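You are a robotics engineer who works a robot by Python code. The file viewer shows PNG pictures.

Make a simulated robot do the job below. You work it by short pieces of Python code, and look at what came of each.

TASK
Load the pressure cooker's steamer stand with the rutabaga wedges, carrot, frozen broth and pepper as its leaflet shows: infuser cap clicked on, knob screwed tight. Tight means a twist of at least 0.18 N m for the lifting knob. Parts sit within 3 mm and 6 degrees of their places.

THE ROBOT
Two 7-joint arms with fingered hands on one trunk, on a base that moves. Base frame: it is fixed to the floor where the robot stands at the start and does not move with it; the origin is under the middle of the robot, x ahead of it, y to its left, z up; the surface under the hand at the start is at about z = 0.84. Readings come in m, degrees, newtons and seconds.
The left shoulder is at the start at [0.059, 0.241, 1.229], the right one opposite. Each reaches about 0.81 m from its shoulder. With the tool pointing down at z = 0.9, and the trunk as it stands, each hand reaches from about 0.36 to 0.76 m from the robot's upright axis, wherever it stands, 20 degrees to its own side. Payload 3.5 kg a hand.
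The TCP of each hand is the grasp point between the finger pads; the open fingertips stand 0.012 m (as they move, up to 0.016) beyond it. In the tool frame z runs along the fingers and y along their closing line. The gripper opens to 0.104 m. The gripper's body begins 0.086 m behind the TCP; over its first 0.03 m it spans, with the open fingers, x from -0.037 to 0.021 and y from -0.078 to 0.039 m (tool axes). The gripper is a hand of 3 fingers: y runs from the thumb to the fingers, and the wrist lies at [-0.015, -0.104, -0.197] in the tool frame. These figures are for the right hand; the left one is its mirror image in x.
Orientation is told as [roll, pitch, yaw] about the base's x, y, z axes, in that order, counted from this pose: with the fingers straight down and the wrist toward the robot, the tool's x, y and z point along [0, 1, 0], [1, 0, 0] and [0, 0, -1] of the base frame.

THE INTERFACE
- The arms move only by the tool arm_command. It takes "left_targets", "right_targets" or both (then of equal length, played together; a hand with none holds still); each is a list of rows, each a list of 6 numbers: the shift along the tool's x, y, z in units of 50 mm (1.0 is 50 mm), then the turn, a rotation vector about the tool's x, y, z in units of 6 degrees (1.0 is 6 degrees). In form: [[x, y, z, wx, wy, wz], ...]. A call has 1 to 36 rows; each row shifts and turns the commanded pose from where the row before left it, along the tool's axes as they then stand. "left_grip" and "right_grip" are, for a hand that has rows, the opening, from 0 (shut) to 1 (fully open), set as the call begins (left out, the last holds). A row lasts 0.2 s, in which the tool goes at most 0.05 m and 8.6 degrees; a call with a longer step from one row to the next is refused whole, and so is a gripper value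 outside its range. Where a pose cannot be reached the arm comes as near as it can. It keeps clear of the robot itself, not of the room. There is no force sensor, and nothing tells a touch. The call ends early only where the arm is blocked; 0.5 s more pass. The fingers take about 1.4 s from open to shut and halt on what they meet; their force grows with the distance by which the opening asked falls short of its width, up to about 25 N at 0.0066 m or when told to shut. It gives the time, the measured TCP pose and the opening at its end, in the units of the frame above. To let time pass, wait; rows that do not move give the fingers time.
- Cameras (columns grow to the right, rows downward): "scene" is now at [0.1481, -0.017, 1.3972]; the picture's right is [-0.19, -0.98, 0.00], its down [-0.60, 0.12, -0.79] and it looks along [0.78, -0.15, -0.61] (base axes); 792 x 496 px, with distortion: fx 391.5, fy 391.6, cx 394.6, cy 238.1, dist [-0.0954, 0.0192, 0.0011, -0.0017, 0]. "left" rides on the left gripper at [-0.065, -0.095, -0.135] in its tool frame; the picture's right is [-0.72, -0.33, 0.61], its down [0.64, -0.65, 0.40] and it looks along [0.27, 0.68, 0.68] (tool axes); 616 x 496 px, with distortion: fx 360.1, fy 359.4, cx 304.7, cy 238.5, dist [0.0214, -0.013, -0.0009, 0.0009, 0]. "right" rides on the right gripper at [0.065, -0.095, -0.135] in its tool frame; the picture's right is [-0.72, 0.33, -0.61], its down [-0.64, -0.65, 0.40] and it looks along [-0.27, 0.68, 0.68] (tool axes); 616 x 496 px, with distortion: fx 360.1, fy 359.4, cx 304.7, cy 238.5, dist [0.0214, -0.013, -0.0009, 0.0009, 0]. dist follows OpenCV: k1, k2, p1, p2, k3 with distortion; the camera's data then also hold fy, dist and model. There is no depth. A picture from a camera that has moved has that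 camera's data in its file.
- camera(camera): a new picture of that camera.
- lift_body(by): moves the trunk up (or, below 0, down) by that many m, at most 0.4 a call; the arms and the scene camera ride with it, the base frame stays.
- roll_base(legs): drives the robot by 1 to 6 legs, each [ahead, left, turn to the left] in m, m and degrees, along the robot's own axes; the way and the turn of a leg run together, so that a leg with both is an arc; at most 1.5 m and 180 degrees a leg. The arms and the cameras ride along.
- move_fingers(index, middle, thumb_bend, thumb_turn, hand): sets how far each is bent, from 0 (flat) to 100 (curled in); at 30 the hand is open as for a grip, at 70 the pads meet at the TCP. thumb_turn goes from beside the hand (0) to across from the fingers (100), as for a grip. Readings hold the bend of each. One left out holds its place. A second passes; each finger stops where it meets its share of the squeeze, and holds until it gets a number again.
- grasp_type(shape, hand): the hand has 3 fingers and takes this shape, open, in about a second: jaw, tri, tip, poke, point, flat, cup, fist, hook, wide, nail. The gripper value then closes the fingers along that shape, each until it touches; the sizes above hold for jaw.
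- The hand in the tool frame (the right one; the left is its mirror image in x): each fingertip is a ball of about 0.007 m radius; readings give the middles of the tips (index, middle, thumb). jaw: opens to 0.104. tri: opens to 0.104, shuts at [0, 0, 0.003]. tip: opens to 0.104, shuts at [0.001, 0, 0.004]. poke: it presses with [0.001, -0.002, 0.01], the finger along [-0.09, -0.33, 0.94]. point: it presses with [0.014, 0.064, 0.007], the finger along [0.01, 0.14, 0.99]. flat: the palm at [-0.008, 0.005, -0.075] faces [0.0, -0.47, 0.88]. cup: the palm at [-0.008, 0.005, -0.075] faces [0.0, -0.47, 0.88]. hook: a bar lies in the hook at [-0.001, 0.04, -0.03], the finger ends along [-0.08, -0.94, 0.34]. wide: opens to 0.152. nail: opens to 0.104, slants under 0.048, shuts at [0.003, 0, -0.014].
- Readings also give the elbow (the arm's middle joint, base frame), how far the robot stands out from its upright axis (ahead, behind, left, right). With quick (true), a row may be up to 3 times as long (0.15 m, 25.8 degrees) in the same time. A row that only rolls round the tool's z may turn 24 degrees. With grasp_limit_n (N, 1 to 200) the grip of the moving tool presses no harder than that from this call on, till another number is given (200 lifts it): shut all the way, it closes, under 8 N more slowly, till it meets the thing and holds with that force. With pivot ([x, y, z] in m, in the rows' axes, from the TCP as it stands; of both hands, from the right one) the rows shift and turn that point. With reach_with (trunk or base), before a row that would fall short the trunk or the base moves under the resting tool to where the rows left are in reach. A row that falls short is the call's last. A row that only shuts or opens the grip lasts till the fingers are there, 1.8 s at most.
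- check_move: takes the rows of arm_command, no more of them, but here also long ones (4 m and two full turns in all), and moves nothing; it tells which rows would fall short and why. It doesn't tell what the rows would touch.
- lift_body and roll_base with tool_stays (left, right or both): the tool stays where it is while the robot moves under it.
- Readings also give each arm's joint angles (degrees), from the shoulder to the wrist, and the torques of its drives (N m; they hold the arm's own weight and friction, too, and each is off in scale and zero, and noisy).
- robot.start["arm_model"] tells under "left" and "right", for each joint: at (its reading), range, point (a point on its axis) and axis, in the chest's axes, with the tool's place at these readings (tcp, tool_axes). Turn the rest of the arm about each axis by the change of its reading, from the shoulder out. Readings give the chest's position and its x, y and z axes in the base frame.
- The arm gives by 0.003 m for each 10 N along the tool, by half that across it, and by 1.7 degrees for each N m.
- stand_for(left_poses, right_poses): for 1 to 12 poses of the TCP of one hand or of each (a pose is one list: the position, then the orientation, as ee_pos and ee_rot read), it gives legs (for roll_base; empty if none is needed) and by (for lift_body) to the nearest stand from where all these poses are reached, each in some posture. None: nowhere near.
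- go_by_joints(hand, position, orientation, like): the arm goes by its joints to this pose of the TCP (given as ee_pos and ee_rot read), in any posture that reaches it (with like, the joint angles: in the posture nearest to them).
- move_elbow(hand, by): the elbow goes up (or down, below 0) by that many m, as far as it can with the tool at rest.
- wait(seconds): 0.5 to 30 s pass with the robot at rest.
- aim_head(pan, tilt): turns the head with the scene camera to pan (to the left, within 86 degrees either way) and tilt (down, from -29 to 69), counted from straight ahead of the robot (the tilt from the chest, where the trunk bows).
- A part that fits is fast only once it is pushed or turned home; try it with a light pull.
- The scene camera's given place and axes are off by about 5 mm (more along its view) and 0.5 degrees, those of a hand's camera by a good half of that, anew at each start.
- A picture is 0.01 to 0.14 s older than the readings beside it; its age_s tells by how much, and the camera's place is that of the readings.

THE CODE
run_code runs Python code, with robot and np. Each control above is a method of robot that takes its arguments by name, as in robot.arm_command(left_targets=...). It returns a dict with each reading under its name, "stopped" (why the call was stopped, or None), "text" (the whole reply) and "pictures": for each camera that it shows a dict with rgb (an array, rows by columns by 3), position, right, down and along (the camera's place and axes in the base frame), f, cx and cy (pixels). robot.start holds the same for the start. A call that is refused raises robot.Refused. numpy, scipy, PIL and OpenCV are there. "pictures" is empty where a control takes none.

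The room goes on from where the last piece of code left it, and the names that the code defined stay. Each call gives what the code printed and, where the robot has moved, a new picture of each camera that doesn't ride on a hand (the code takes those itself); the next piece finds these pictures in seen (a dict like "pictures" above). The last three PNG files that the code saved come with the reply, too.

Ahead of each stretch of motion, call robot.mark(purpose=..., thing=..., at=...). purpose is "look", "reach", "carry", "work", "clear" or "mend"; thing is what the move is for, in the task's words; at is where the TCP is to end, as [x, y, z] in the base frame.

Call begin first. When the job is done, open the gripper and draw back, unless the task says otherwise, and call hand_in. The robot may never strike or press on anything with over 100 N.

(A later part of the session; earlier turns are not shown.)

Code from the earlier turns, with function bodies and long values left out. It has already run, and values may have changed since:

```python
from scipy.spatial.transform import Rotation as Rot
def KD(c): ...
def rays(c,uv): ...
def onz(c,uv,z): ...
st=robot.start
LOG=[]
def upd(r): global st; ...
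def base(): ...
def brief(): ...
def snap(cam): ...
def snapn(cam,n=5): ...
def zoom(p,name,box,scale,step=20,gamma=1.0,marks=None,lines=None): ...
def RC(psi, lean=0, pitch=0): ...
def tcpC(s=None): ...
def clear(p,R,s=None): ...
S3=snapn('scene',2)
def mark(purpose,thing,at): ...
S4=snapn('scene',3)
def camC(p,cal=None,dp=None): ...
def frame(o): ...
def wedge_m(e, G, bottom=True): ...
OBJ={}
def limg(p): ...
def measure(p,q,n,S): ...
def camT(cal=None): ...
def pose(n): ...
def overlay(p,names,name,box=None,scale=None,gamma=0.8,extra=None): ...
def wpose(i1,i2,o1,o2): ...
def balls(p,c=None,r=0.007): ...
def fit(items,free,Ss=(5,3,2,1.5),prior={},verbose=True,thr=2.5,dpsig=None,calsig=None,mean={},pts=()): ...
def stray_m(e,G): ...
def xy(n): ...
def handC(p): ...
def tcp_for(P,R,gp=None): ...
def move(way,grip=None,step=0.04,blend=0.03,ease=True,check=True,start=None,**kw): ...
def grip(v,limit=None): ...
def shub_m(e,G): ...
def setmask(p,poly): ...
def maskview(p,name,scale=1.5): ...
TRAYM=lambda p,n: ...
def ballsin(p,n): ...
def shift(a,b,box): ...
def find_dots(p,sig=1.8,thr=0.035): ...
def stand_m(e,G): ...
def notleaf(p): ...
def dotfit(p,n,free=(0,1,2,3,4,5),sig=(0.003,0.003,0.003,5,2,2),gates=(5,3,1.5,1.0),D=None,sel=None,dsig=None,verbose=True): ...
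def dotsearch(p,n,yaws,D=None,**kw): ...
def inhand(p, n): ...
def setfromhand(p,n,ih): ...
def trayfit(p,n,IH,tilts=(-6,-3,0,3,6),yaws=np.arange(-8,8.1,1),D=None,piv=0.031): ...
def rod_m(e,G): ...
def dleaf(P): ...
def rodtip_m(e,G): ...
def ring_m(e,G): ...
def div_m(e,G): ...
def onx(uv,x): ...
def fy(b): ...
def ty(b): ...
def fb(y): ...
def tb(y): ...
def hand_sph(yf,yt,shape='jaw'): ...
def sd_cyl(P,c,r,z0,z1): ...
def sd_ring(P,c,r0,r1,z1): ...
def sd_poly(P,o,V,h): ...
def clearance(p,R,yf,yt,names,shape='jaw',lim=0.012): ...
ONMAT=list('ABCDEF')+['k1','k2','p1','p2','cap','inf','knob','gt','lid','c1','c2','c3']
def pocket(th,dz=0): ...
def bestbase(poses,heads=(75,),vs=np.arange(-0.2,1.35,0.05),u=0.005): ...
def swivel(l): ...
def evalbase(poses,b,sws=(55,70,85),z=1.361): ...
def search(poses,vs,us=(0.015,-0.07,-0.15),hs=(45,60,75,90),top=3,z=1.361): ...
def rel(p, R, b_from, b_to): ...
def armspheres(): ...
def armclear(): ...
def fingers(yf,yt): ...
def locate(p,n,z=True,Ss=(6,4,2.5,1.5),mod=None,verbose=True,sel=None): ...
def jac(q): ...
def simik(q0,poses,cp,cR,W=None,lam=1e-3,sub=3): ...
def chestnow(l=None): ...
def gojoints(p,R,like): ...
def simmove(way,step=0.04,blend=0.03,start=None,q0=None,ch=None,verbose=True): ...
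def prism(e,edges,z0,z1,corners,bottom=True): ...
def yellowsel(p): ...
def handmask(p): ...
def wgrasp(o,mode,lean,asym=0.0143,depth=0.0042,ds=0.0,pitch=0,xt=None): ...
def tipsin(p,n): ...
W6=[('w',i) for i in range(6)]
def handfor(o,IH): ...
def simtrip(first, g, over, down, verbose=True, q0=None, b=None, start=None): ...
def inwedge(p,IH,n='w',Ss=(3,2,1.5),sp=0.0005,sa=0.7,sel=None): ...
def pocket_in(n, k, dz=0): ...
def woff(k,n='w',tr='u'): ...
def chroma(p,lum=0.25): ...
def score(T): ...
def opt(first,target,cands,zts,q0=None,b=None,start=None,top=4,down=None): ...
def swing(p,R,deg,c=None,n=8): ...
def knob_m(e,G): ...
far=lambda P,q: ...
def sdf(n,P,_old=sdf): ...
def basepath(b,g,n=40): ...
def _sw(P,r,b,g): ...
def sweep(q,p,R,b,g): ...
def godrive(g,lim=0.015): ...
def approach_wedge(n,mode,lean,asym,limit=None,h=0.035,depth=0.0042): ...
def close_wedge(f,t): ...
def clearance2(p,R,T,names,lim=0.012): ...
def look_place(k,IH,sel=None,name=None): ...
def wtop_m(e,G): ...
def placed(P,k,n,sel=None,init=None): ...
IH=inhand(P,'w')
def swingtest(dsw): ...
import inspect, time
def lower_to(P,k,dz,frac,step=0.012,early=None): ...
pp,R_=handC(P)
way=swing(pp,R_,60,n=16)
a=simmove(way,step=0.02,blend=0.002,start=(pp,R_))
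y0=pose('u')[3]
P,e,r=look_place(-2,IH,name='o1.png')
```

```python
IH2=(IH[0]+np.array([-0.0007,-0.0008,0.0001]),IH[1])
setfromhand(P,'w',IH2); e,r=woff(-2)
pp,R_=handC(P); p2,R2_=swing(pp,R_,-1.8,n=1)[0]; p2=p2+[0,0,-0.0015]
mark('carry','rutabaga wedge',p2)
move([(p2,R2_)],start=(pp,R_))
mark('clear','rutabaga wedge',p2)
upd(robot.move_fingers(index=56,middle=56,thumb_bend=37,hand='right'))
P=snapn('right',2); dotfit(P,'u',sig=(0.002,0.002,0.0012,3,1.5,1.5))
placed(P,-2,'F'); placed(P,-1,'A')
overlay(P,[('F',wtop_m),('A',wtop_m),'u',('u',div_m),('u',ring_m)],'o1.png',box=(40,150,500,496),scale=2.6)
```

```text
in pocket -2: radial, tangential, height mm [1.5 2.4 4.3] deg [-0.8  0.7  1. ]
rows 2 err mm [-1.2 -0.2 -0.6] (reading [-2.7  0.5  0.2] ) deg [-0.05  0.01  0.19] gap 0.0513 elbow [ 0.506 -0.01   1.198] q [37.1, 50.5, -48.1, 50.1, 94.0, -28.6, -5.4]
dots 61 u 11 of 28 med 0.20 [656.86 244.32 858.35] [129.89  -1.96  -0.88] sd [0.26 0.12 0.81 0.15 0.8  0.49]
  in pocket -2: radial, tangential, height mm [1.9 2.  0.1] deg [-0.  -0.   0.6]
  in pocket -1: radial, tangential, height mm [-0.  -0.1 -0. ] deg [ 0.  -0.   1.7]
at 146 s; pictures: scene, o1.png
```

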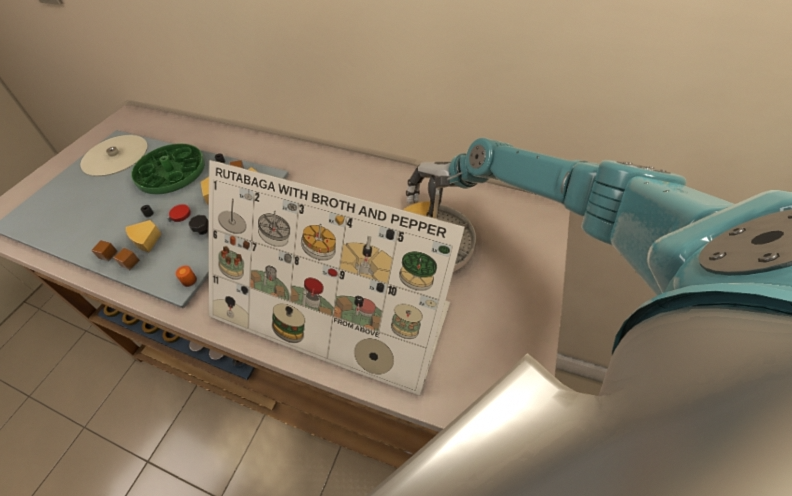

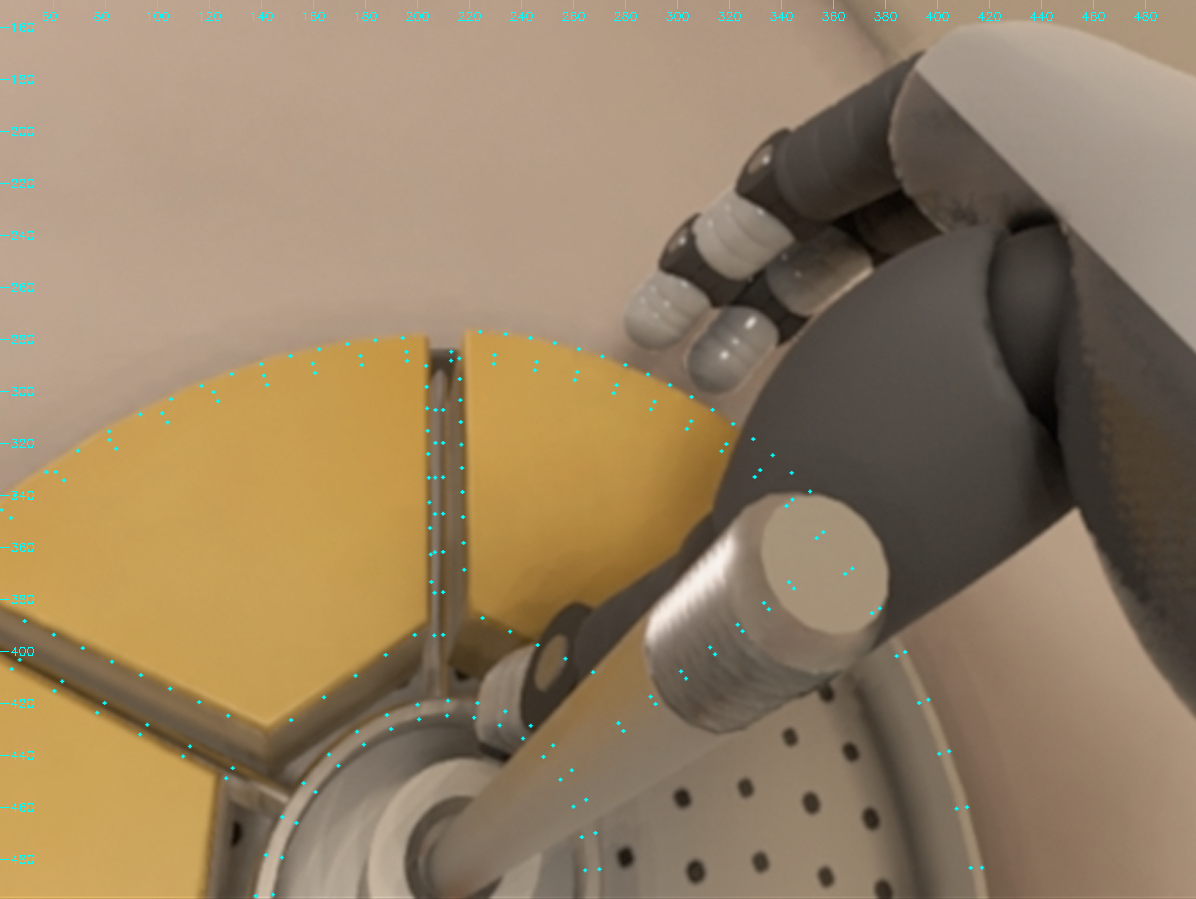

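```python
PF2=P
for n,k in(('F',-2),('A',-1)):
    for lum in (0.25,0.6,None):
        OBJ[n]=list(pocket_in('u',k)); Q=P if lum is None else chroma(P,lum=lum)
        fit([(Q,n,wtop_m)],[(n,0),(n,1),(n,3)],Ss=(3,2,1.5),verbose=False); print(n,lum,end=''); woff(k,n)
OBJ['tray']=[0.6555,0.2447,0.8588,130.0,0,0]; ONMAT.remove('F')
pp,R_=handC(P)
pW,RW,yf,yt=wgrasp(pose('C'),'T',22,asym=0.0145)
print(pW,yf,yt)
print(clearance(pW,RW,yf+0.007,yt-0.006,[n for n in ONMAT if n!='C']))
cands=[(u,v,h) for u in(0.015,-0.05) for v in(0.85,0.95,1.05,1.15) for h in(-15,0,15,30,45,60)]
out=opt([(pp+[0,0,0.17],R_)],(pW,RW),cands,[1.18],start=(pp,R_),top=8)
```

```text
F 0.25  in pocket -2: radial, tangential, height mm [1.9 2.  0.1] deg [-0.  -0.   0.5]
F 0.6  in pocket -2: radial, tangential, height mm [1.9 2.  0.1] deg [ 0.  -0.   0.6]
F None  in pocket -2: radial, tangential, height mm [1.9 1.1 0.1] deg [ 0.   0.  -0.1]
A 0.25  in pocket -1: radial, tangential, height mm [-0.  -0.1 -0. ] deg [-0.  -0.   1.7]
A 0.6  in pocket -1: radial, tangential, height mm [ 0.3 -0.1  0. ] deg [ 0.  -0.   0.5]
A None  in pocket -1: radial, tangential, height mm [ 0.8 -0.   0. ] deg [ 0.  -0.   0.9]
[0.6293 0.7685 0.8774] 0.019000000000000003 -0.048
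[]
-0.27 g [ 0.015  1.15  30.   ] zt 1.18 m 1 leaf 0.092 wall 0.116 rod 0.130 err 0.0001 q2 90 dq 15 q [ 30.  60. -59.  68.  34. -79. 163.]
-0.31 g [ 0.015  1.15  15.   ] zt 1.18 m 0 leaf 0.092 wall 0.119 rod 0.138 err 0.0000 q2 74 dq 18 q [ 54.  38. -82.  47.  36. -76. 155.]
-0.35 g [-0.05  1.05 30.  ] zt 1.18 m 0 leaf 0.092 wall 0.106 rod 0.138 err 0.0001 q2 77 dq 18 q [ 57.  41. -90.  40.  50. -75. 161.]
-0.36 g [ 0.015  1.05  15.   ] zt 1.18 m 0 leaf 0.092 wall 0.131 rod 0.137 err 0.0000 q2 72 dq 20 q [  63.   27. -101.   45.   50.  -79.  166.]
-0.40 g [-0.05  1.05 45.  ] zt 1.18 m 2 leaf 0.092 wall 0.110 rod 0.131 err 0.0001 q2 95 dq 15 q [ 29.  64. -62.  62.  45. -78. 169.]
-0.51 g [ 0.015  1.05  30.   ] zt 1.18 m 0 leaf 0.092 wall 0.129 rod 0.129 err 0.0000 q2 81 dq 25 q [ 44.  52. -75.  69.  38. -87. 172.]
-0.64 g [-0.05  1.15 45.  ] zt 1.18 m 5 leaf 0.092 wall 0.088 rod 0.131 err 0.0001 q2 109 dq 14 q [ 28.  72. -73.  57.  55. -62. 165.]
-0.69 g [-0.05  0.95 45.  ] zt 1.18 m 0 leaf 0.092 wall 0.123 rod 0.131 err 0.0000 q2 84 dq 30 q [ 38.  53. -63.  59.  40. -88. 171.]
at 146 s; pictures: none, as the robot has not moved
```

```python
for n in 'CDE':
    for mode in 'TF':
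        for lean in (0,10,22):
            p_,R2_,yf,yt=wgrasp(pose(n),mode,lean,asym=0.0145)
            print(n,mode,lean,clearance(p_,R2_,yf+0.007,yt-0.006,[m for m in ONMAT if m!=n]),np.round(clear(p_,R2_),3))
```

```text
C T 0 [] [0.213 0.153]
C T 10 [] [0.212 0.178]
C T 22 [] [0.21 0.21]
C F 0 [] [0.077 0.227]
C F 10 [] [0.101 0.194]
C F 22 [] [0.116 0.156]
D T 0 [(1.9, 'index', 'C'), (9.9, 'middle', 'C')] [0.117 0.139]
D T 10 [(2.3, 'index', 'C'), (10.7, 'middle', 'C')] [0.141 0.105]
D T 22 [(2.1, 'index', 'C'), (8.1, 'middle', 'c3'), (11.6, 'middle', 'C')] [0.17  0.066]
D F 0 [(4.3, 'thumb', 'C')] [0.205 0.146]
D F 10 [(3.1, 'thumb', 'C')] [0.188 0.172]
D F 22 [(1.4, 'thumb', 'C')] [0.17  0.205]
E T 0 [(1.0, 'index', 'c2')] [0.135 0.297]
E T 10 [(2.3, 'index', 'c2'), (11.3, 'middle', 'c1')] [0.159 0.286]
E T 22 [(3.7, 'index', 'c2'), (8.2, 'middle', 'c1')] [0.191 0.273]
E F 0 [(9.9, 'thumb', 'c2')] [0.216 0.401]
E F 10 [(8.0, 'thumb', 'c2')] [0.197 0.404]
E F 22 [(4.7, 'thumb', 'c2')] [0.176 0.407]
at 146 s; pictures: none, as the robot has not moved
```

```python
def opt2(first,target,cands,overs,q0=None,b=None,start=None,top=4,down=None,pr=True,Dmax=0.566):
    # overs: list of (z, psi, lean[, du, dv]) transit poses above the target
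    b=base() if b is None else b; start=start or tcpC(); out=[]; p,R=target
    for g in cands:
        e=evalbase([(p,R)],g,sws=(30,50,70,90,110))
        if e is None or e[0]>Dmax or e[1]<12: continue
        for o in overs:
            Ro=R if o[1] is None else RC(o[1],o[2]); d=np.array(o[3:5]) if len(o)>3 else 0
            T=simtrip(first,g,(np.r_[p[:2]+d,o[0]],Ro),down or [(p+[0,0,0.12],R),(p,R)],verbose=False,q0=q0,b=b,start=start); T['g']=list(g); T['zt']=o
            T['over']=(np.r_[p[:2]+d,o[0]],Ro)
            T['s']=score(T)-0.001*abs(g[2]-b[2])-0.05*np.hypot(g[0]-b[0],g[1]-b[1]); out.append(T)
    out.sort(key=lambda T:-T['s'])
    if pr:
        for T in out[:top]: print('%.2f g %s over %s m %d leaf %.3f wall %.3f rod %.3f err %.4f q2 %d dq %d q'%(T['s'],np.round(T['g'],3),T['zt'],T['m'],T['leaf'],T['wall'],T['rod'],T['err'],T['q2'],T['dq']),T['q'].round(0))
    return out
t0=time.time()
first=[(pp+[0,0,0.17],R_)]
print('C T'); oCT=opt2(first,(pW,RW),[(u,v,h) for u in(0.015,) for v in(1.05,1.15,1.22) for h in(15,30,45)],[(1.18,-70,22),(1.18,-50,22)],start=(pp,R_))
print(time.time()-t0)
pF,RF,_,_=wgrasp(pose('C'),'F',10,asym=0.0145)
print('C F'); oCF=opt2(first,(pF,RF),[(0.015,v,h) for v in(0.5,0.6,0.7) for h in(45,60,75)],[(1.18,None,0),(1.18,45,22)],start=(pp,R_))
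print(time.time()-t0)
```

```text
C T
1.00 g [ 0.015  1.22  15.   ] over (1.18, -50, 22) m 24 leaf 0.092 wall 0.058 rod 0.143 err 0.0000 q2 87 dq 12 q [ 45.  40. -57.  41.  22. -71. 142.]
0.99 g [ 0.015  1.22  15.   ] over (1.18, -70, 22) m 24 leaf 0.092 wall 0.067 rod 0.143 err 0.0000 q2 81 dq 13 q [ 44.  40. -56.  41.  21. -71. 142.]
0.58 g [ 0.015  1.15  15.   ] over (1.18, -50, 22) m 16 leaf 0.092 wall 0.105 rod 0.138 err 0.0000 q2 81 dq 14 q [ 45.  35. -57.  47.  19. -79. 148.]
0.52 g [ 0.015  1.15  15.   ] over (1.18, -70, 22) m 15 leaf 0.092 wall 0.113 rod 0.138 err 0.0000 q2 77 dq 15 q [ 45.  35. -57.  47.  19. -79. 148.]
3.2006278038024902
C F
0.87 g [ 0.015  0.6   60.   ] over (1.18, None, 0) m 47 leaf 0.029 wall 0.131 rod 0.129 err 0.0000 q2 84 dq 9 q [ 29.  60. -53.  65. 108. -30. -37.]
0.74 g [ 0.015  0.6   60.   ] over (1.18, 45, 22) m 37 leaf 0.030 wall 0.131 rod 0.129 err 0.0000 q2 93 dq 11 q [ 29.  60. -54.  65. 108. -29. -37.]
0.11 g [ 0.015  0.5   60.   ] over (1.18, 45, 22) m 44 leaf 0.008 wall 0.131 rod 0.150 err 0.0000 q2 71 dq 12 q [ 42.  43. -51.  46.  95. -37. -34.]
0.11 g [ 0.015  0.5   60.   ] over (1.18, None, 0) m 44 leaf 0.007 wall 0.131 rod 0.150 err 0.0000 q2 68 dq 9 q [ 42.  43. -50.  46.  94. -38. -34.]
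5.160473585128784
at 146 s; pictures: none, as the robot has not moved
```

```python
pD,RD,_,_=wgrasp(pose('D'),'T',22,asym=0.0145)
print('D T'); oDT=opt2(first,(pD,RD),[(u,v,h) for u in(0.015,0.03) for v in(0.4,0.5,0.6,0.7) for h in(60,75,90)],[(1.18,None,0),(1.18,60,22)],start=(pp,R_))
pF,RF,_,_=wgrasp(pose('C'),'F',20,asym=0.0145)
print('C F20'); oCF=opt2(first,(pF,RF),[(0.015,v,h) for v in(0.55,0.6,0.65,0.7) for h in(50,60,70)],[(1.18,None,0)],start=(pp,R_))
```

```text
D T
C F20
0.89 g [ 0.015  0.65  60.   ] over (1.18, None, 0) m 28 leaf 0.038 wall 0.131 rod 0.129 err 0.0000 q2 93 dq 10 q [ 26.  63. -54.  56. 136. -40. -59.]
0.79 g [ 0.015  0.55  70.   ] over (1.18, None, 0) m 23 leaf 0.050 wall 0.131 rod 0.130 err 0.0000 q2 96 dq 9 q [ 26.  64. -56.  55. 141. -34. -56.]
0.58 g [ 0.015  0.6   60.   ] over (1.18, None, 0) m 43 leaf 0.021 wall 0.131 rod 0.129 err 0.0000 q2 82 dq 9 q [ 30.  54. -47.  51. 120. -43. -51.]
0.16 g [ 0.015  0.55  60.   ] over (1.18, None, 0) m 38 leaf 0.009 wall 0.131 rod 0.133 err 0.0000 q2 72 dq 10 q [ 37.  46. -44.  41. 111. -47. -49.]
at 146 s; pictures: none, as the robot has not moved
```

```python
print([k for k in st.keys()])
print(st['text'])
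bs=[]
_st=st
for l in LOG:
    try:
        st=l; b=base().round(2)
        if not bs or np.abs(b-bs[-1]).max()>0.05 and np.abs(b-bs[-1])[:2].max()>0.03: bs.append(b)
    except Exception as e: pass
st=_st
print(np.array(bs))
```

```text
['stopped', 'text', 'time', 'left_ee_pos', 'left_ee_rot', 'left_finger_gap', 'left_shape', 'left_bend', 'left_fingertips', 'left_joint angles', 'left_joint torques', 'left_elbow', 'right_ee_pos', 'right_ee_rot', 'right_finger_gap', 'right_shape', 'right_bend', 'right_fingertips', 'right_joint angles', 'right_joint torques', 'right_elbow', 'trunk travel left (down, up)', 'robot x, y, heading', 'stands out', 'chest position', 'chest axes', 'head pan, tilt', 'pictures']
time: 146.0
left_ee_pos: [0.022, 0.6561, 1.1119]
left_ee_rot: [0.0, -0.2, 36.9]
left_finger_gap: 0.1036
left_shape: jaw
left_bend: [30.0, 30.0, 30.0, 97.0]
left_fingertips: [[-0.0056, 0.0582, 0.0034], [0.0112, 0.0589, 0.0044], [0.0008, -0.0585, 0.0014]]
left_joint angles: [-22.9, 46.2, 47.8, 125.6, 62.3, -84.6, 0.2]
left_joint torques: [1.84, 7.98, 3.31, 1.2, 0.1, 0.67, 0.16]
left_elbow: [-0.2492, 0.4381, 1.1706]
right_ee_pos: [0.7679, 0.029, 0.8948]
right_ee_rot: [20.6, 0.0, 22.4]
right_finger_gap: 0.0613
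right_shape: fingers
right_bend: [56.0, 56.0, 37.0, 100.0]
right_fingertips: [[0.0056, 0.0241, 0.0038], [-0.0113, 0.0253, 0.0041], [-0.0034, -0.0511, 0.0031]]
right_joint angles: [37.2, 50.4, -48.1, 50.1, 94.0, -28.7, -5.3]
right_joint torques: [8.45, 6.94, 3.93, 1.17, 0.17, 0.33, 0.11]
right_elbow: [0.4707, -0.1867, 1.1981]
trunk travel left (down, up): [-0.45, 0.304]
robot x, y, heading: [0.0573, 0.0761, 37.2]
stands out: [0.592, 0.24, 0.559, 0.574]
chest position: [0.07, 0.0879, 1.3562]
chest axes: [[0.7975, 0.6021, -0.0387], [-0.6025, 0.7981, 0.0], [0.0309, 0.0233, 0.9993]]
head pan, tilt: [-37.9, 50.0]
[[-0.    0.   20.5 ]
 [ 0.01  0.59 19.2 ]
 [-0.02  0.87 61.  ]
 [-0.   -0.04 75.  ]
 [ 0.02  0.79 73.3 ]
 [ 0.01  0.14 60.2 ]
 [-0.22  1.19 31.1 ]
 [-0.01  0.14 54.4 ]
 [-0.21  0.8  29.6 ]
 [ 0.03  0.09 57.6 ]]
at 146 s; pictures: none, as the robot has not moved
```

```python
S=snap('scene'); c=camC(S)
for uv in [(0,82),(20,122),(42,168),(130,100)]:
    d=rays(c,np.array([uv],float))[0]; t=(0.905-c['position'][0])/d[0]; print(uv,(c['position']+t*d).round(2))
zoom(S,'z1.png',(0,40,260,330),4)
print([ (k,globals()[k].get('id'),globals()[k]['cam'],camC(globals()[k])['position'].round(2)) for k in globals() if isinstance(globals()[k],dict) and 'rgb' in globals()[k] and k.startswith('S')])
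```

```text
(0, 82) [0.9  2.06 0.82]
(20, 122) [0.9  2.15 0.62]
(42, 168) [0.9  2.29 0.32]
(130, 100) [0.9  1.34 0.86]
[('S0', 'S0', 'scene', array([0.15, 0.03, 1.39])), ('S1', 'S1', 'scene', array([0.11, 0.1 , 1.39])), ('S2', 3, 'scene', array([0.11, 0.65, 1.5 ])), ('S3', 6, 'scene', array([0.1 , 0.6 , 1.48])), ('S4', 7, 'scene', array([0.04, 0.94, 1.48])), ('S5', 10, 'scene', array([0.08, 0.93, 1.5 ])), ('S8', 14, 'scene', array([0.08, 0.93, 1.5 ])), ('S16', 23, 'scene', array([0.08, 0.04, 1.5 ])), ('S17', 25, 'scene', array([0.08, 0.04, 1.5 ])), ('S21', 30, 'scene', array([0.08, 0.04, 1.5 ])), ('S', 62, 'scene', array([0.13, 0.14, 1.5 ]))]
at 146 s; pictures: z1.png
```

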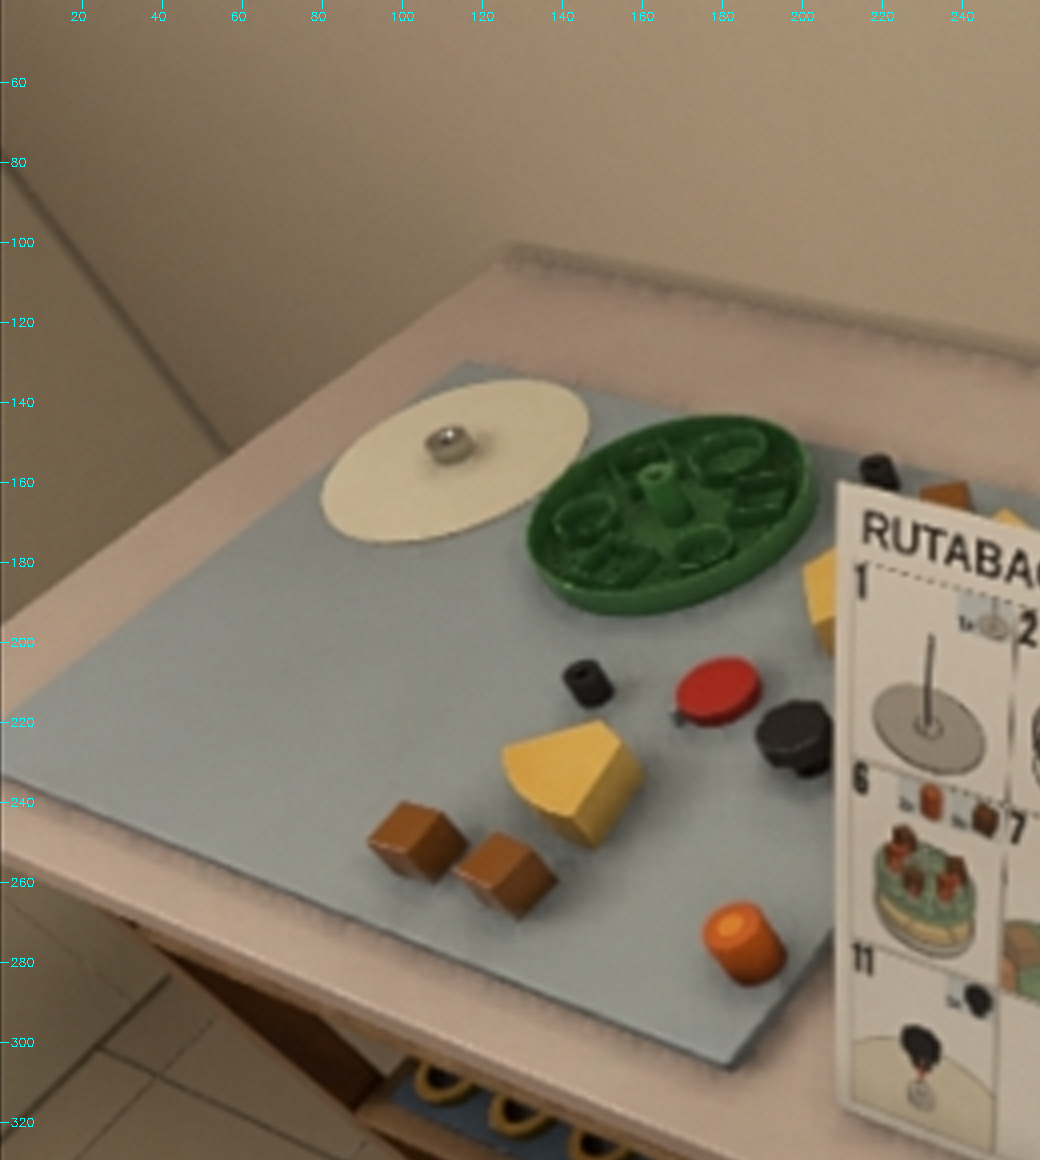

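```python
for uv in [(1,78),(30,115),(57,152)]:
    d=rays(c,np.array([uv],float))[0]; t=(0.905-c['position'][0])/d[0]; print(uv,(c['position']+t*d).round(2))
for uv in [(0,322),(42,283)]: print(onz(c,np.array([uv],float),0.0).round(2))
from PIL import Image
Image.fromarray(np.hstack([S3['rgb'],S4['rgb']])).save('z1.png')
```

```text
(1, 78) [0.9  2.03 0.84]
(30, 115) [0.9  2.02 0.68]
(57, 152) [0.91 2.03 0.48]
[[0.25 2.08 0.  ]]
[[ 0.48  2.07 -0.  ]]
at 146 s; pictures: z1.png
```

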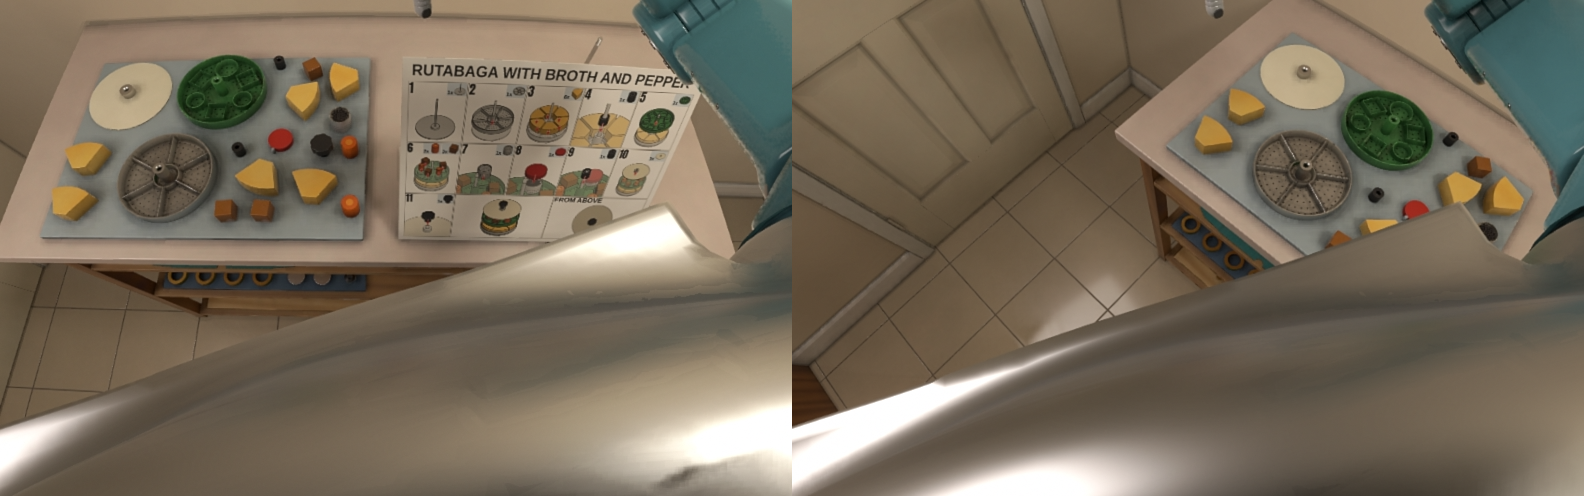

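```python
oCT=opt2(first,(pW,RW),[(u,v,h) for u in(0.015,) for v in(1.18,1.21) for h in(15,22)],[(1.18,-60,22),(1.17,-60,22,-0.03,0)],start=(pp,R_),top=6)
T=oCT[0]
pP,RP=handfor(pocket_in('tray',-3,0.0058),IH)
o2=opt2([(pW+[0,0,0.10],RW)],(pP,RP),[(u,v,h) for u in(0.015,) for v in(0.0,0.1,0.2) for h in(45,55,65)],[(1.18,None,0),(1.18,-40,22)],q0=T['q'],b=np.array(T['g']),start=(pW,RW),down=[(pP+[0,0,0.16],RP),(pP,RP)])
```

```text
0.95 g [ 0.015  1.21  15.   ] over (1.18, -60, 22) m 23 leaf 0.092 wall 0.068 rod 0.142 err 0.0000 q2 83 dq 13 q [ 44.  39. -57.  42.  21. -72. 143.]
0.86 g [ 0.015  1.21  15.   ] over (1.17, -60, 22, -0.03, 0) m 23 leaf 0.082 wall 0.090 rod 0.123 err 0.0000 q2 90 dq 13 q [ 44.  39. -56.  42.  21. -72. 143.]
0.75 g [ 0.015  1.18  15.   ] over (1.18, -60, 22) m 19 leaf 0.092 wall 0.089 rod 0.140 err 0.0000 q2 81 dq 13 q [ 44.  38. -57.  45.  20. -76. 146.]
0.73 g [ 0.015  1.18  15.   ] over (1.17, -60, 22, -0.03, 0) m 19 leaf 0.079 wall 0.111 rod 0.122 err 0.0000 q2 86 dq 14 q [ 44.  38. -57.  45.  20. -76. 146.]
0.47 g [ 0.015  1.21  22.   ] over (1.18, -60, 22) m 21 leaf 0.092 wall 0.066 rod 0.135 err 0.0000 q2 100 dq 13 q [ 37.  52. -58.  54.  29. -74. 151.]
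0.46 g [ 0.015  1.18  22.   ] over (1.18, -60, 22) m 19 leaf 0.092 wall 0.084 rod 0.134 err 0.0000 q2 97 dq 13 q [ 37.  50. -58.  57.  27. -78. 153.]
1.05 g [ 0.015  0.1   45.   ] over (1.18, None, 0) m 23 leaf 0.037 wall 0.123 rod 0.137 err 0.0000 q2 58 dq 9 q [ 44.  41. -62.  62.  16. -50. 112.]
1.03 g [ 0.015  0.1   55.   ] over (1.18, None, 0) m 24 leaf 0.041 wall 0.123 rod 0.135 err 0.0000 q2 74 dq 10 q [ 34.  56. -59.  74.  17. -51. 123.]
1.03 g [ 0.015  0.2   45.   ] over (1.18, None, 0) m 25 leaf 0.036 wall 0.123 rod 0.136 err 0.0000 q2 74 dq 9 q [ 34.  56. -59.  75.  17. -45. 115.]
1.03 g [ 0.015  0.    65.   ] over (1.18, None, 0) m 24 leaf 0.041 wall 0.123 rod 0.134 err 0.0000 q2 74 dq 9 q [ 35.  55. -59.  69.  18. -54. 127.]
at 146 s; pictures: none, as the robot has not moved
```

```python
T=oCT[0]
def pathclear(poses,names,tips=None,lim=0.02):
    tips=np.array(st['right_fingertips']) if tips is None else tips; best={}
    for (p0,R0_),(p1,R1_) in zip(poses[:-1],poses[1:]):
        for t in (0,0.25,0.5,0.75):
            for d,k,n in clearance2(p0*(1-t)+p1*t,R0_ if t<0.5 else R1_,tips,names,lim=lim): best[(k,n)]=min(best.get((k,n),99),d)
    return sorted((v,k) for k,v in best.items())
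print(pathclear(T['a']['poses'],['rod','hub']))
```

```text
[(4.8, ('thumb', 'hub')), (11.2, ('thumb', 'rod')), (16.8, ('body', 'rod'))]
at 146 s; pictures: none, as the robot has not moved
```

```python
mark('clear','rutabaga wedge',T['way'][-1][0])
move(T['way'],step=0.04,blend=0.05,start=(pp,R_))
mark('reach','rutabaga wedge',pW)
HELD=[0.03]
godrive(T['g'])
upd(robot.move_fingers(index=55,middle=55,thumb_bend=35,hand='right'))
a=simmove([(pW+[0,0,0.13],RW),(pW+[0,0,0.035],RW)],step=0.045)
brief()
```

```text
rows 15 err mm [-3.9 -0.2  2.2] (reading [-3.9  1.4  1.4] ) deg [ 0.14 -0.26 -0.57] gap 0.0616 elbow [ 0.528 -0.124  1.338] q [50.2, 83.7, -43.8, 98.6, 48.5, -75.3, 99.2]
sweep clearance leaf, wall, rod [0.121 0.073 0.152]
base [-0.007  1.227 16.7  ]
sim q [ 47.  43. -53.  43.  22. -74. 138.] err 0.0000 margin 25 (j6) leaf 0.160 wall 0.210 q2max 83 dq 9 elb [0.32 0.87 1.2 ]
t 156.4 base [-0.007   1.2277 16.7   ] R tcp(C) [0.614  0.8032 1.1821] rot [22.2, -0.3, -79.2] gap 0.0652 bend [55.0, 55.0, 35.0, 100.0]
  q [50.3, 83.5, -43.8, 98.5, 48.4, -75.3, 99.1] tau [6.3, 6.85, 5.38, 0.21, -0.6, 0.12, 0.05] elbow [0.23  0.736 1.337] chest [0.0057 1.2295 1.3569]
at 156 s; pictures: scene
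```

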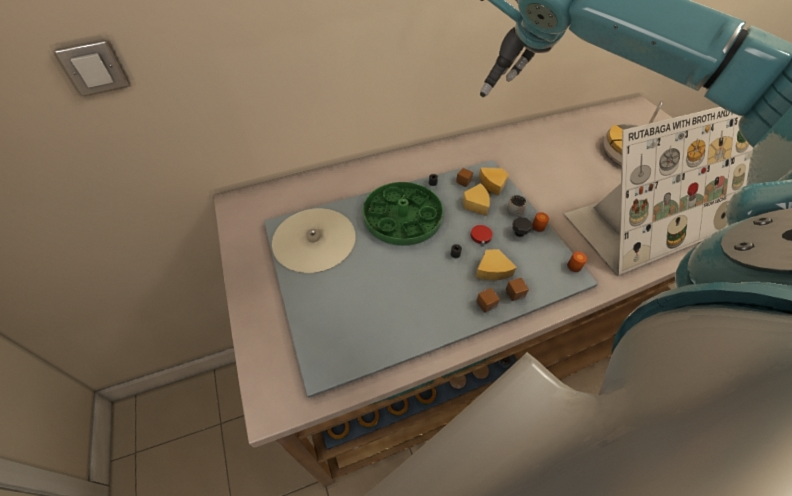

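```python
S63=snapn('scene',3)
P=approach_wedge('C','T',22,0.0145)
overlay(P,['w'],'o1.png',box=(40,150,500,496),scale=2.6)
```

```text
rows 10 err mm [-0.8  1.9 -2.9] (reading [ 2.7  1.8 -3.5] ) deg [ 0.04 -0.19 -0.04] gap 0.0652 elbow [0.319 0.877 1.2  ] q [46.9, 42.0, -52.4, 41.1, 20.9, -73.4, 137.8]
w0=629.56(0.12) w1=783.51(0.59) w2=851.16(0.93) w3=-107.36(0.38)
  n,med 64:w:32:0.59
  map [   0.6318    0.7829    0.8515 -105.8552]
rows 4 err mm [ 1.7 -0.1  2.8] (reading [ 5.  -1.4  1.1] ) deg [ 0.02 -0.09  0.17] gap 0.0652 elbow [0.337 0.929 1.196] q [51.2, 32.7, -52.8, 19.8, 19.0, -62.8, 135.8]
w0=629.41(0.09) w1=782.98(0.42) w2=850.75(0.63) w3=-106.84(0.27)
  n,med 65:w:37:0.39
  tips in part frame [[39.3, 10.4, 27.5], [39.0, -5.8, 21.4], [-39.1, 2.9, 25.7]]
at 160 s; pictures: scene, o1.png
```

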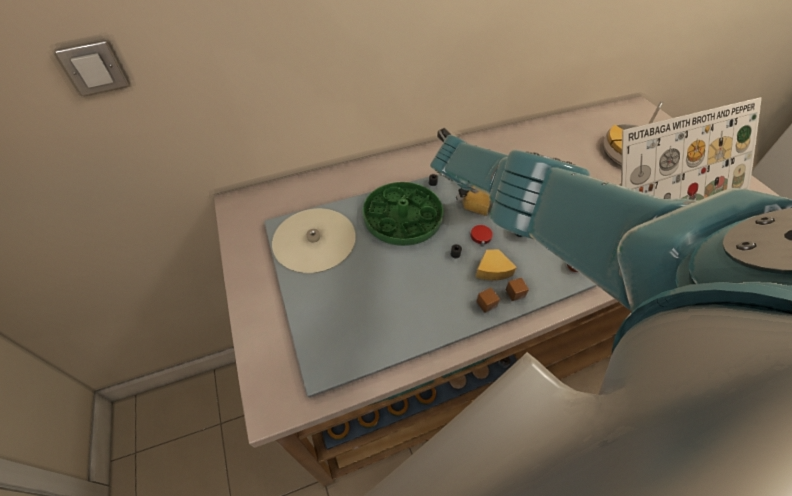

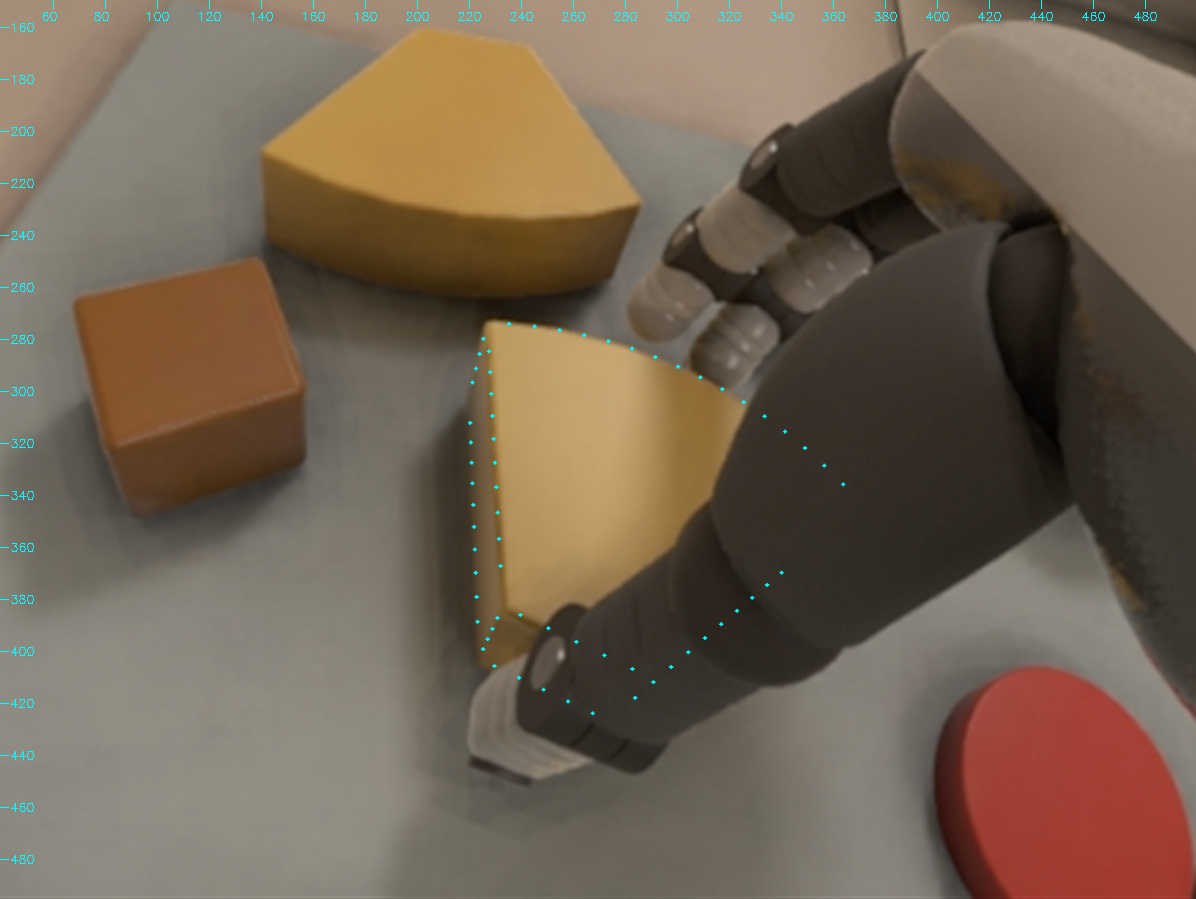

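```python
pW,RW,_,_=wgrasp(pose('w'),'T',22,asym=0.0145)
print((pW-handC(P)[0])*1000)
move([(pW,RW)],step=0.014,start=handC(P))
P=snapn('right',2); locate(P,'w',Ss=(4,2.5,1.5)); tipsin(P,'w')
```

```text
[-1.7608 -0.4878 -3.1825]
rows 1 err mm [-1.   0.   0.9] (reading [ 2.5 -2.9  0.4] ) deg [-0.34  0.51 -0.25] gap 0.0652 elbow [0.338 0.935 1.196] q [51.5, 31.9, -53.0, 18.1, 18.8, -62.3, 135.3]
w0=629.11(0.10) w1=782.52(0.34) w2=850.69(0.58) w3=-106.56(0.28)
  n,med 66:w:36:0.38
  tips in part frame [[40.0, 7.9, 25.4], [39.7, -8.3, 19.4], [-38.3, 0.6, 23.0]]
at 161 s; pictures: scene
```

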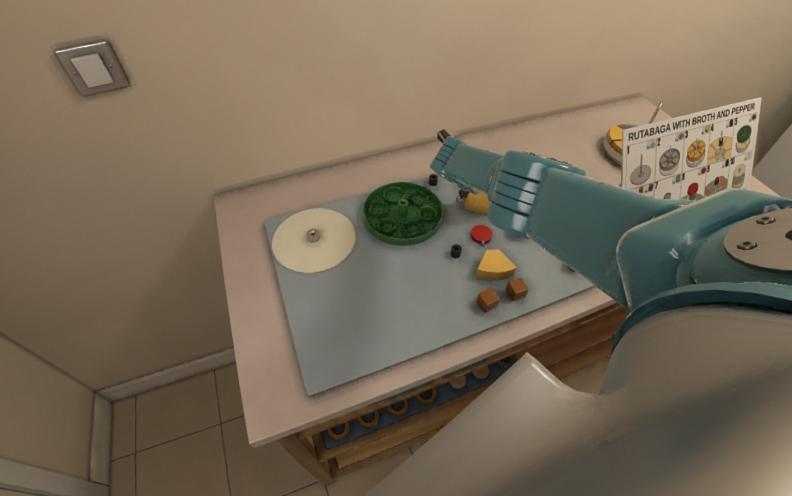

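```python
P=close_wedge(63,43)
overlay(P,['w'],'o1.png',box=(40,150,500,496),scale=2.6)
IHF=IH; IH=inhand(P,'w'); print(IH)
pp,R_=handC(P)
pP,RP=handfor(pocket_in('tray',-3,0.004),IH)
HELD=[0.04]
o2=opt2([(pp+[0,0,0.10],R_)],(pP,RP),[(u,v,h) for u in(0.015,) for v in(0.05,0.1,0.15,0.2) for h in(40,45,55)],[(1.18,None,0),(1.18,-40,22)],start=(pp,R_),down=[(pP+[0,0,0.16],RP),(pP,RP)])
```

```text
[62.0, 62.0, 44.0, 99.0] [[0.0048, 0.0168, 0.0047], [-0.0109, 0.0167, 0.0035], [-0.0001, -0.0474, 0.0031]] 0.0499
w0=629.04(0.11) w1=780.04(0.36) w2=850.66(0.39) w3=-107.57(0.25) w4=0.24(0.43) w5=-0.89(0.27)
  n,med 67:w:33:0.37
  tips in part frame [[28.3, 6.9, 24.8], [28.4, -8.2, 20.3], [-35.8, 1.2, 23.4]]
(array([-0.0101, -0.012 ,  0.025 ]), array([[-0.0142,  0.9346,  0.3555],
       [ 0.9998,  0.0085,  0.0174],
       [ 0.0132,  0.3557, -0.9345]]))
0.60 g [ 0.015  0.1   45.   ] over (1.18, None, 0) m 16 leaf 0.030 wall 0.126 rod 0.137 err 0.0000 q2 57 dq 19 q [ 43.  39. -59.  61.  14. -52. 110.]
0.60 g [ 0.015  0.05  55.   ] over (1.18, None, 0) m 16 leaf 0.035 wall 0.126 rod 0.135 err 0.0000 q2 62 dq 19 q [ 39.  46. -57.  65.  15. -55. 117.]
0.59 g [ 0.015  0.15  40.   ] over (1.18, None, 0) m 16 leaf 0.027 wall 0.126 rod 0.137 err 0.0000 q2 58 dq 19 q [ 43.  39. -59.  62.  15. -49. 106.]
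0.59 g [ 0.015  0.05  45.   ] over (1.18, None, 0) m 16 leaf 0.029 wall 0.126 rod 0.137 err 0.0000 q2 54 dq 19 q [ 49.  29. -61.  49.  14. -50. 109.]
at 162 s; pictures: scene, o1.png
```

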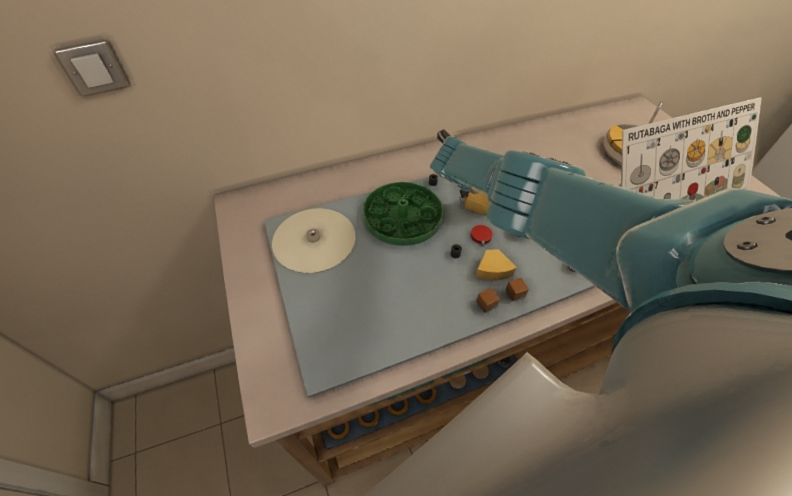

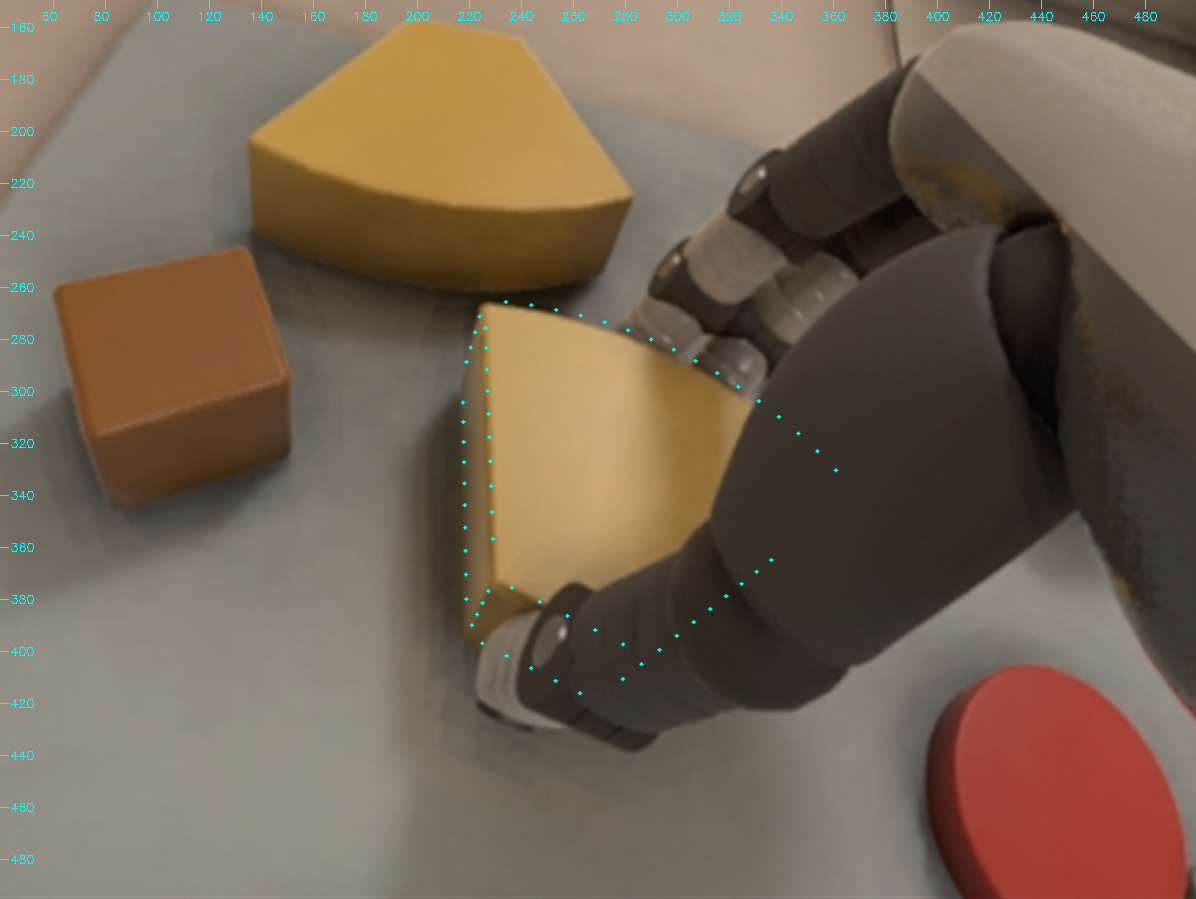

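```python
mark('carry','rutabaga wedge',pP)
PC0=P
move([(pp+[0,0,0.04],R_)],step=0.02,start=(pp,R_))
P=snapn('right',2); print(shift(PC0,P,(215,255,300,385)))
overlay(P,[],'o1.png',box=(40,150,500,496),scale=2.0)
print(st['right_bend'],st['right_fingertips'])
```

```text
rows 4 err mm [-0. -1. -1.] (reading [ 2.6 -2.7 -1.6] ) deg [ 0.18  0.01 -0.09] gap 0.0496 elbow [0.319 0.878 1.2  ] q [47.2, 42.1, -50.8, 41.2, 20.3, -75.5, 137.0]
(array([-0.59,  1.4 ], dtype=float32), 0.753)
[62.0, 62.0, 43.0, 99.0] [[0.0042, 0.0167, 0.0044], [-0.0109, 0.0167, 0.0035], [-0.0012, -0.0479, 0.0032]]
at 163 s; pictures: scene, o1.png
```

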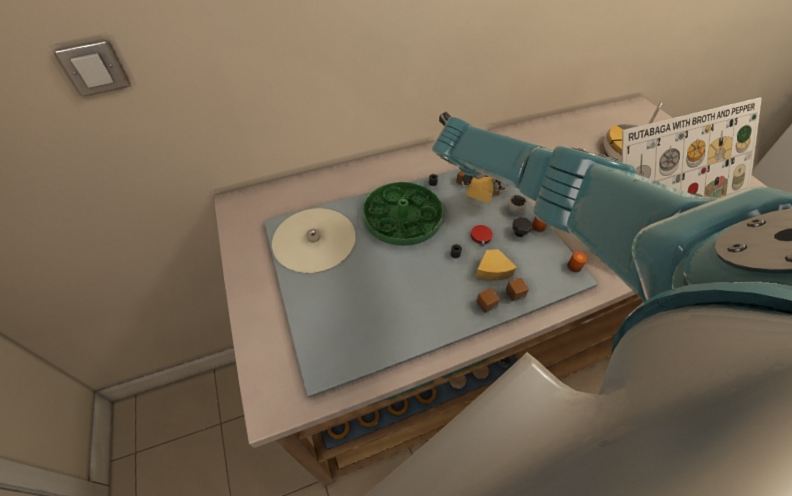

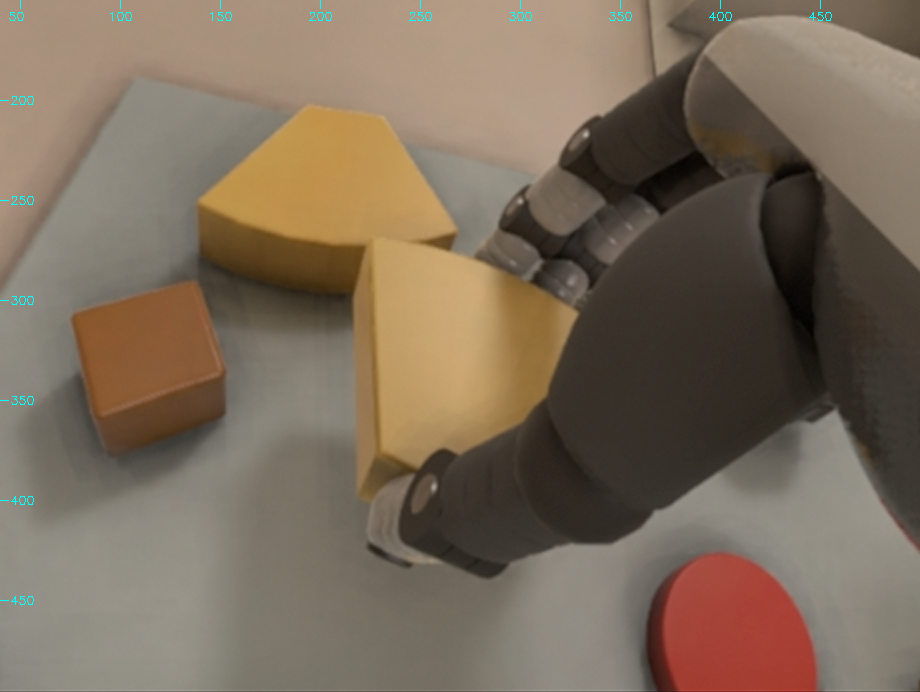

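```python
PC1=P
setfromhand(P,'w',IH)
fit([(P,'w',wedge_m)],W6,Ss=(3,2,1.5),prior={('w',0):0.001,('w',1):0.001,('w',2):0.0006,('w',3):1.5,('w',4):1,('w',5):1},verbose=2)
print((inhand(P,'w')[0]-IH[0])*1000); IH=inhand(P,'w')
pp,R_=handC(P); pP,RP=handfor(pocket_in('tray',-3,0.004),IH)
o2=opt2([(pp+[0,0,0.07],R_)],(pP,RP),[(0.015,0.1,45),(0.015,0.05,55),(0.015,0.1,52)],[(1.18,None,0)],start=(pp,R_),down=[(pP+[0,0,0.16],RP),(pP,RP)])
T=o2[0]
move(T['way'],step=0.04,blend=0.05,start=(pp,R_))
godrive(T['g'])
P=snapn('right',2); print(shift(PC1,P,(228,275,300,372)))
a=simmove([(pP+[0,0,0.16],RP),(pP,RP)],step=0.035); print(pathclear(a['poses'],['rod','hub','F']))
overlay(P,[],'o1.png',box=(0,100,616,496),scale=1.8)
```

```text
w0=629.44(0.11) w1=779.66(0.42) w2=889.77(0.54) w3=-107.19(0.23) w4=-0.03(0.54) w5=-1.82(0.28)
[ 0.2303 -0.64    0.0332]
0.97 g [ 0.015  0.1   52.   ] over (1.18, None, 0) m 23 leaf 0.034 wall 0.125 rod 0.136 err 0.0000 q2 65 dq 9 q [ 36.  49. -56.  70.  15. -55. 115.]
0.97 g [ 0.015  0.05  55.   ] over (1.18, None, 0) m 22 leaf 0.035 wall 0.125 rod 0.136 err 0.0000 q2 61 dq 8 q [ 39.  45. -57.  64.  15. -56. 116.]
0.84 g [ 0.015  0.1   45.   ] over (1.18, None, 0) m 22 leaf 0.030 wall 0.125 rod 0.137 err 0.0000 q2 57 dq 9 q [ 44.  38. -59.  60.  15. -53. 109.]
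rows 11 err mm [-1.1 -1.9  1.8] (reading [ 1.5 -0.9  0.8] ) deg [ 0.09 -0.31  0.01] gap 0.0496 elbow [0.298 0.788 1.291] q [60.1, 64.9, -47.1, 98.4, 38.6, -89.6, 98.0]
sweep clearance leaf, wall, rod [0.113 0.124 0.137]
base [ 0.036  0.116 53.3  ]
Traceback (most recent call last):
  File "code101", line 10, in <module>
    P=snapn('right',2); print(shift(PC1,P,(228,275,300,372)))
                              ~~~~~^^^^^^^^^^^^^^^^^^^^^^^^^
  File "code24", line 8, in shift
    W=np.eye(2,3,dtype=np.float32); cc,W=cv2.findTransformECC(f(a),f(b),W,cv2.MOTION_TRANSLATION); return W[:,2].round(2),round(cc,3)
                                         ~~~~~~~~~~~~~~~~~~~~^^^^^^^^^^^^^^^^^^^^^^^^^^^^^^^^^^^^
cv2.error: OpenCV(4.12.0) /io/opencv/modules/video/src/ecc.cpp:589: error: (-7:Iterations do not converge) The algorithm stopped before its convergence. The correlation is going to be minimized. Images may be uncorrelated or non-overlapped in function 'findTransformECC'
at 172 s; pictures: scene
```

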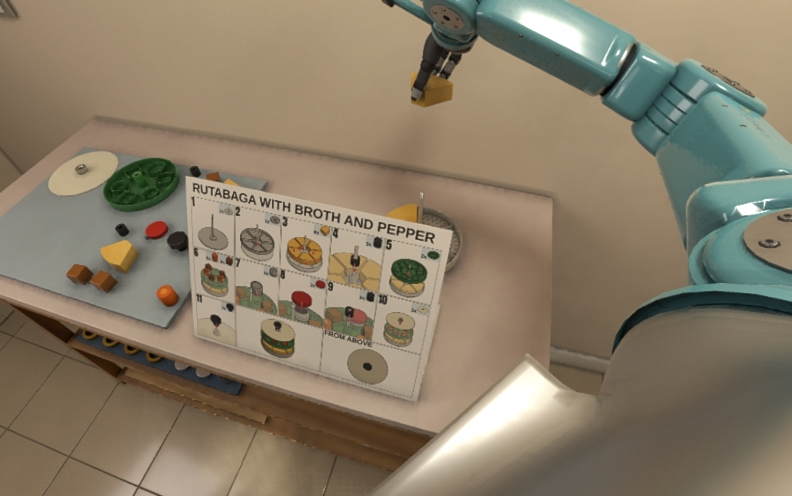

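```python
a=simmove([(pP+[0,0,0.16],RP),(pP,RP)],step=0.035); print(pathclear(a['poses'],['rod','hub','F']))
setfromhand(P,'w',IH)
overlay(P,['w','tray'],'o1.png',box=(0,100,616,496),scale=1.8)
```

```text
sim q [ 33.  56. -59.  80.  15. -58. 123.] err 0.0000 margin 25 (j6) leaf 0.038 wall 0.106 q2max 69 dq 5 elb [ 0.5  -0.05  1.2 ]
[(0.9, ('thumb', 'hub')), (5.5, ('thumb', 'rod')), (12.8, ('body', 'rod')), (13.9, ('thumb', 'F'))]
at 172 s; pictures: o1.png
```

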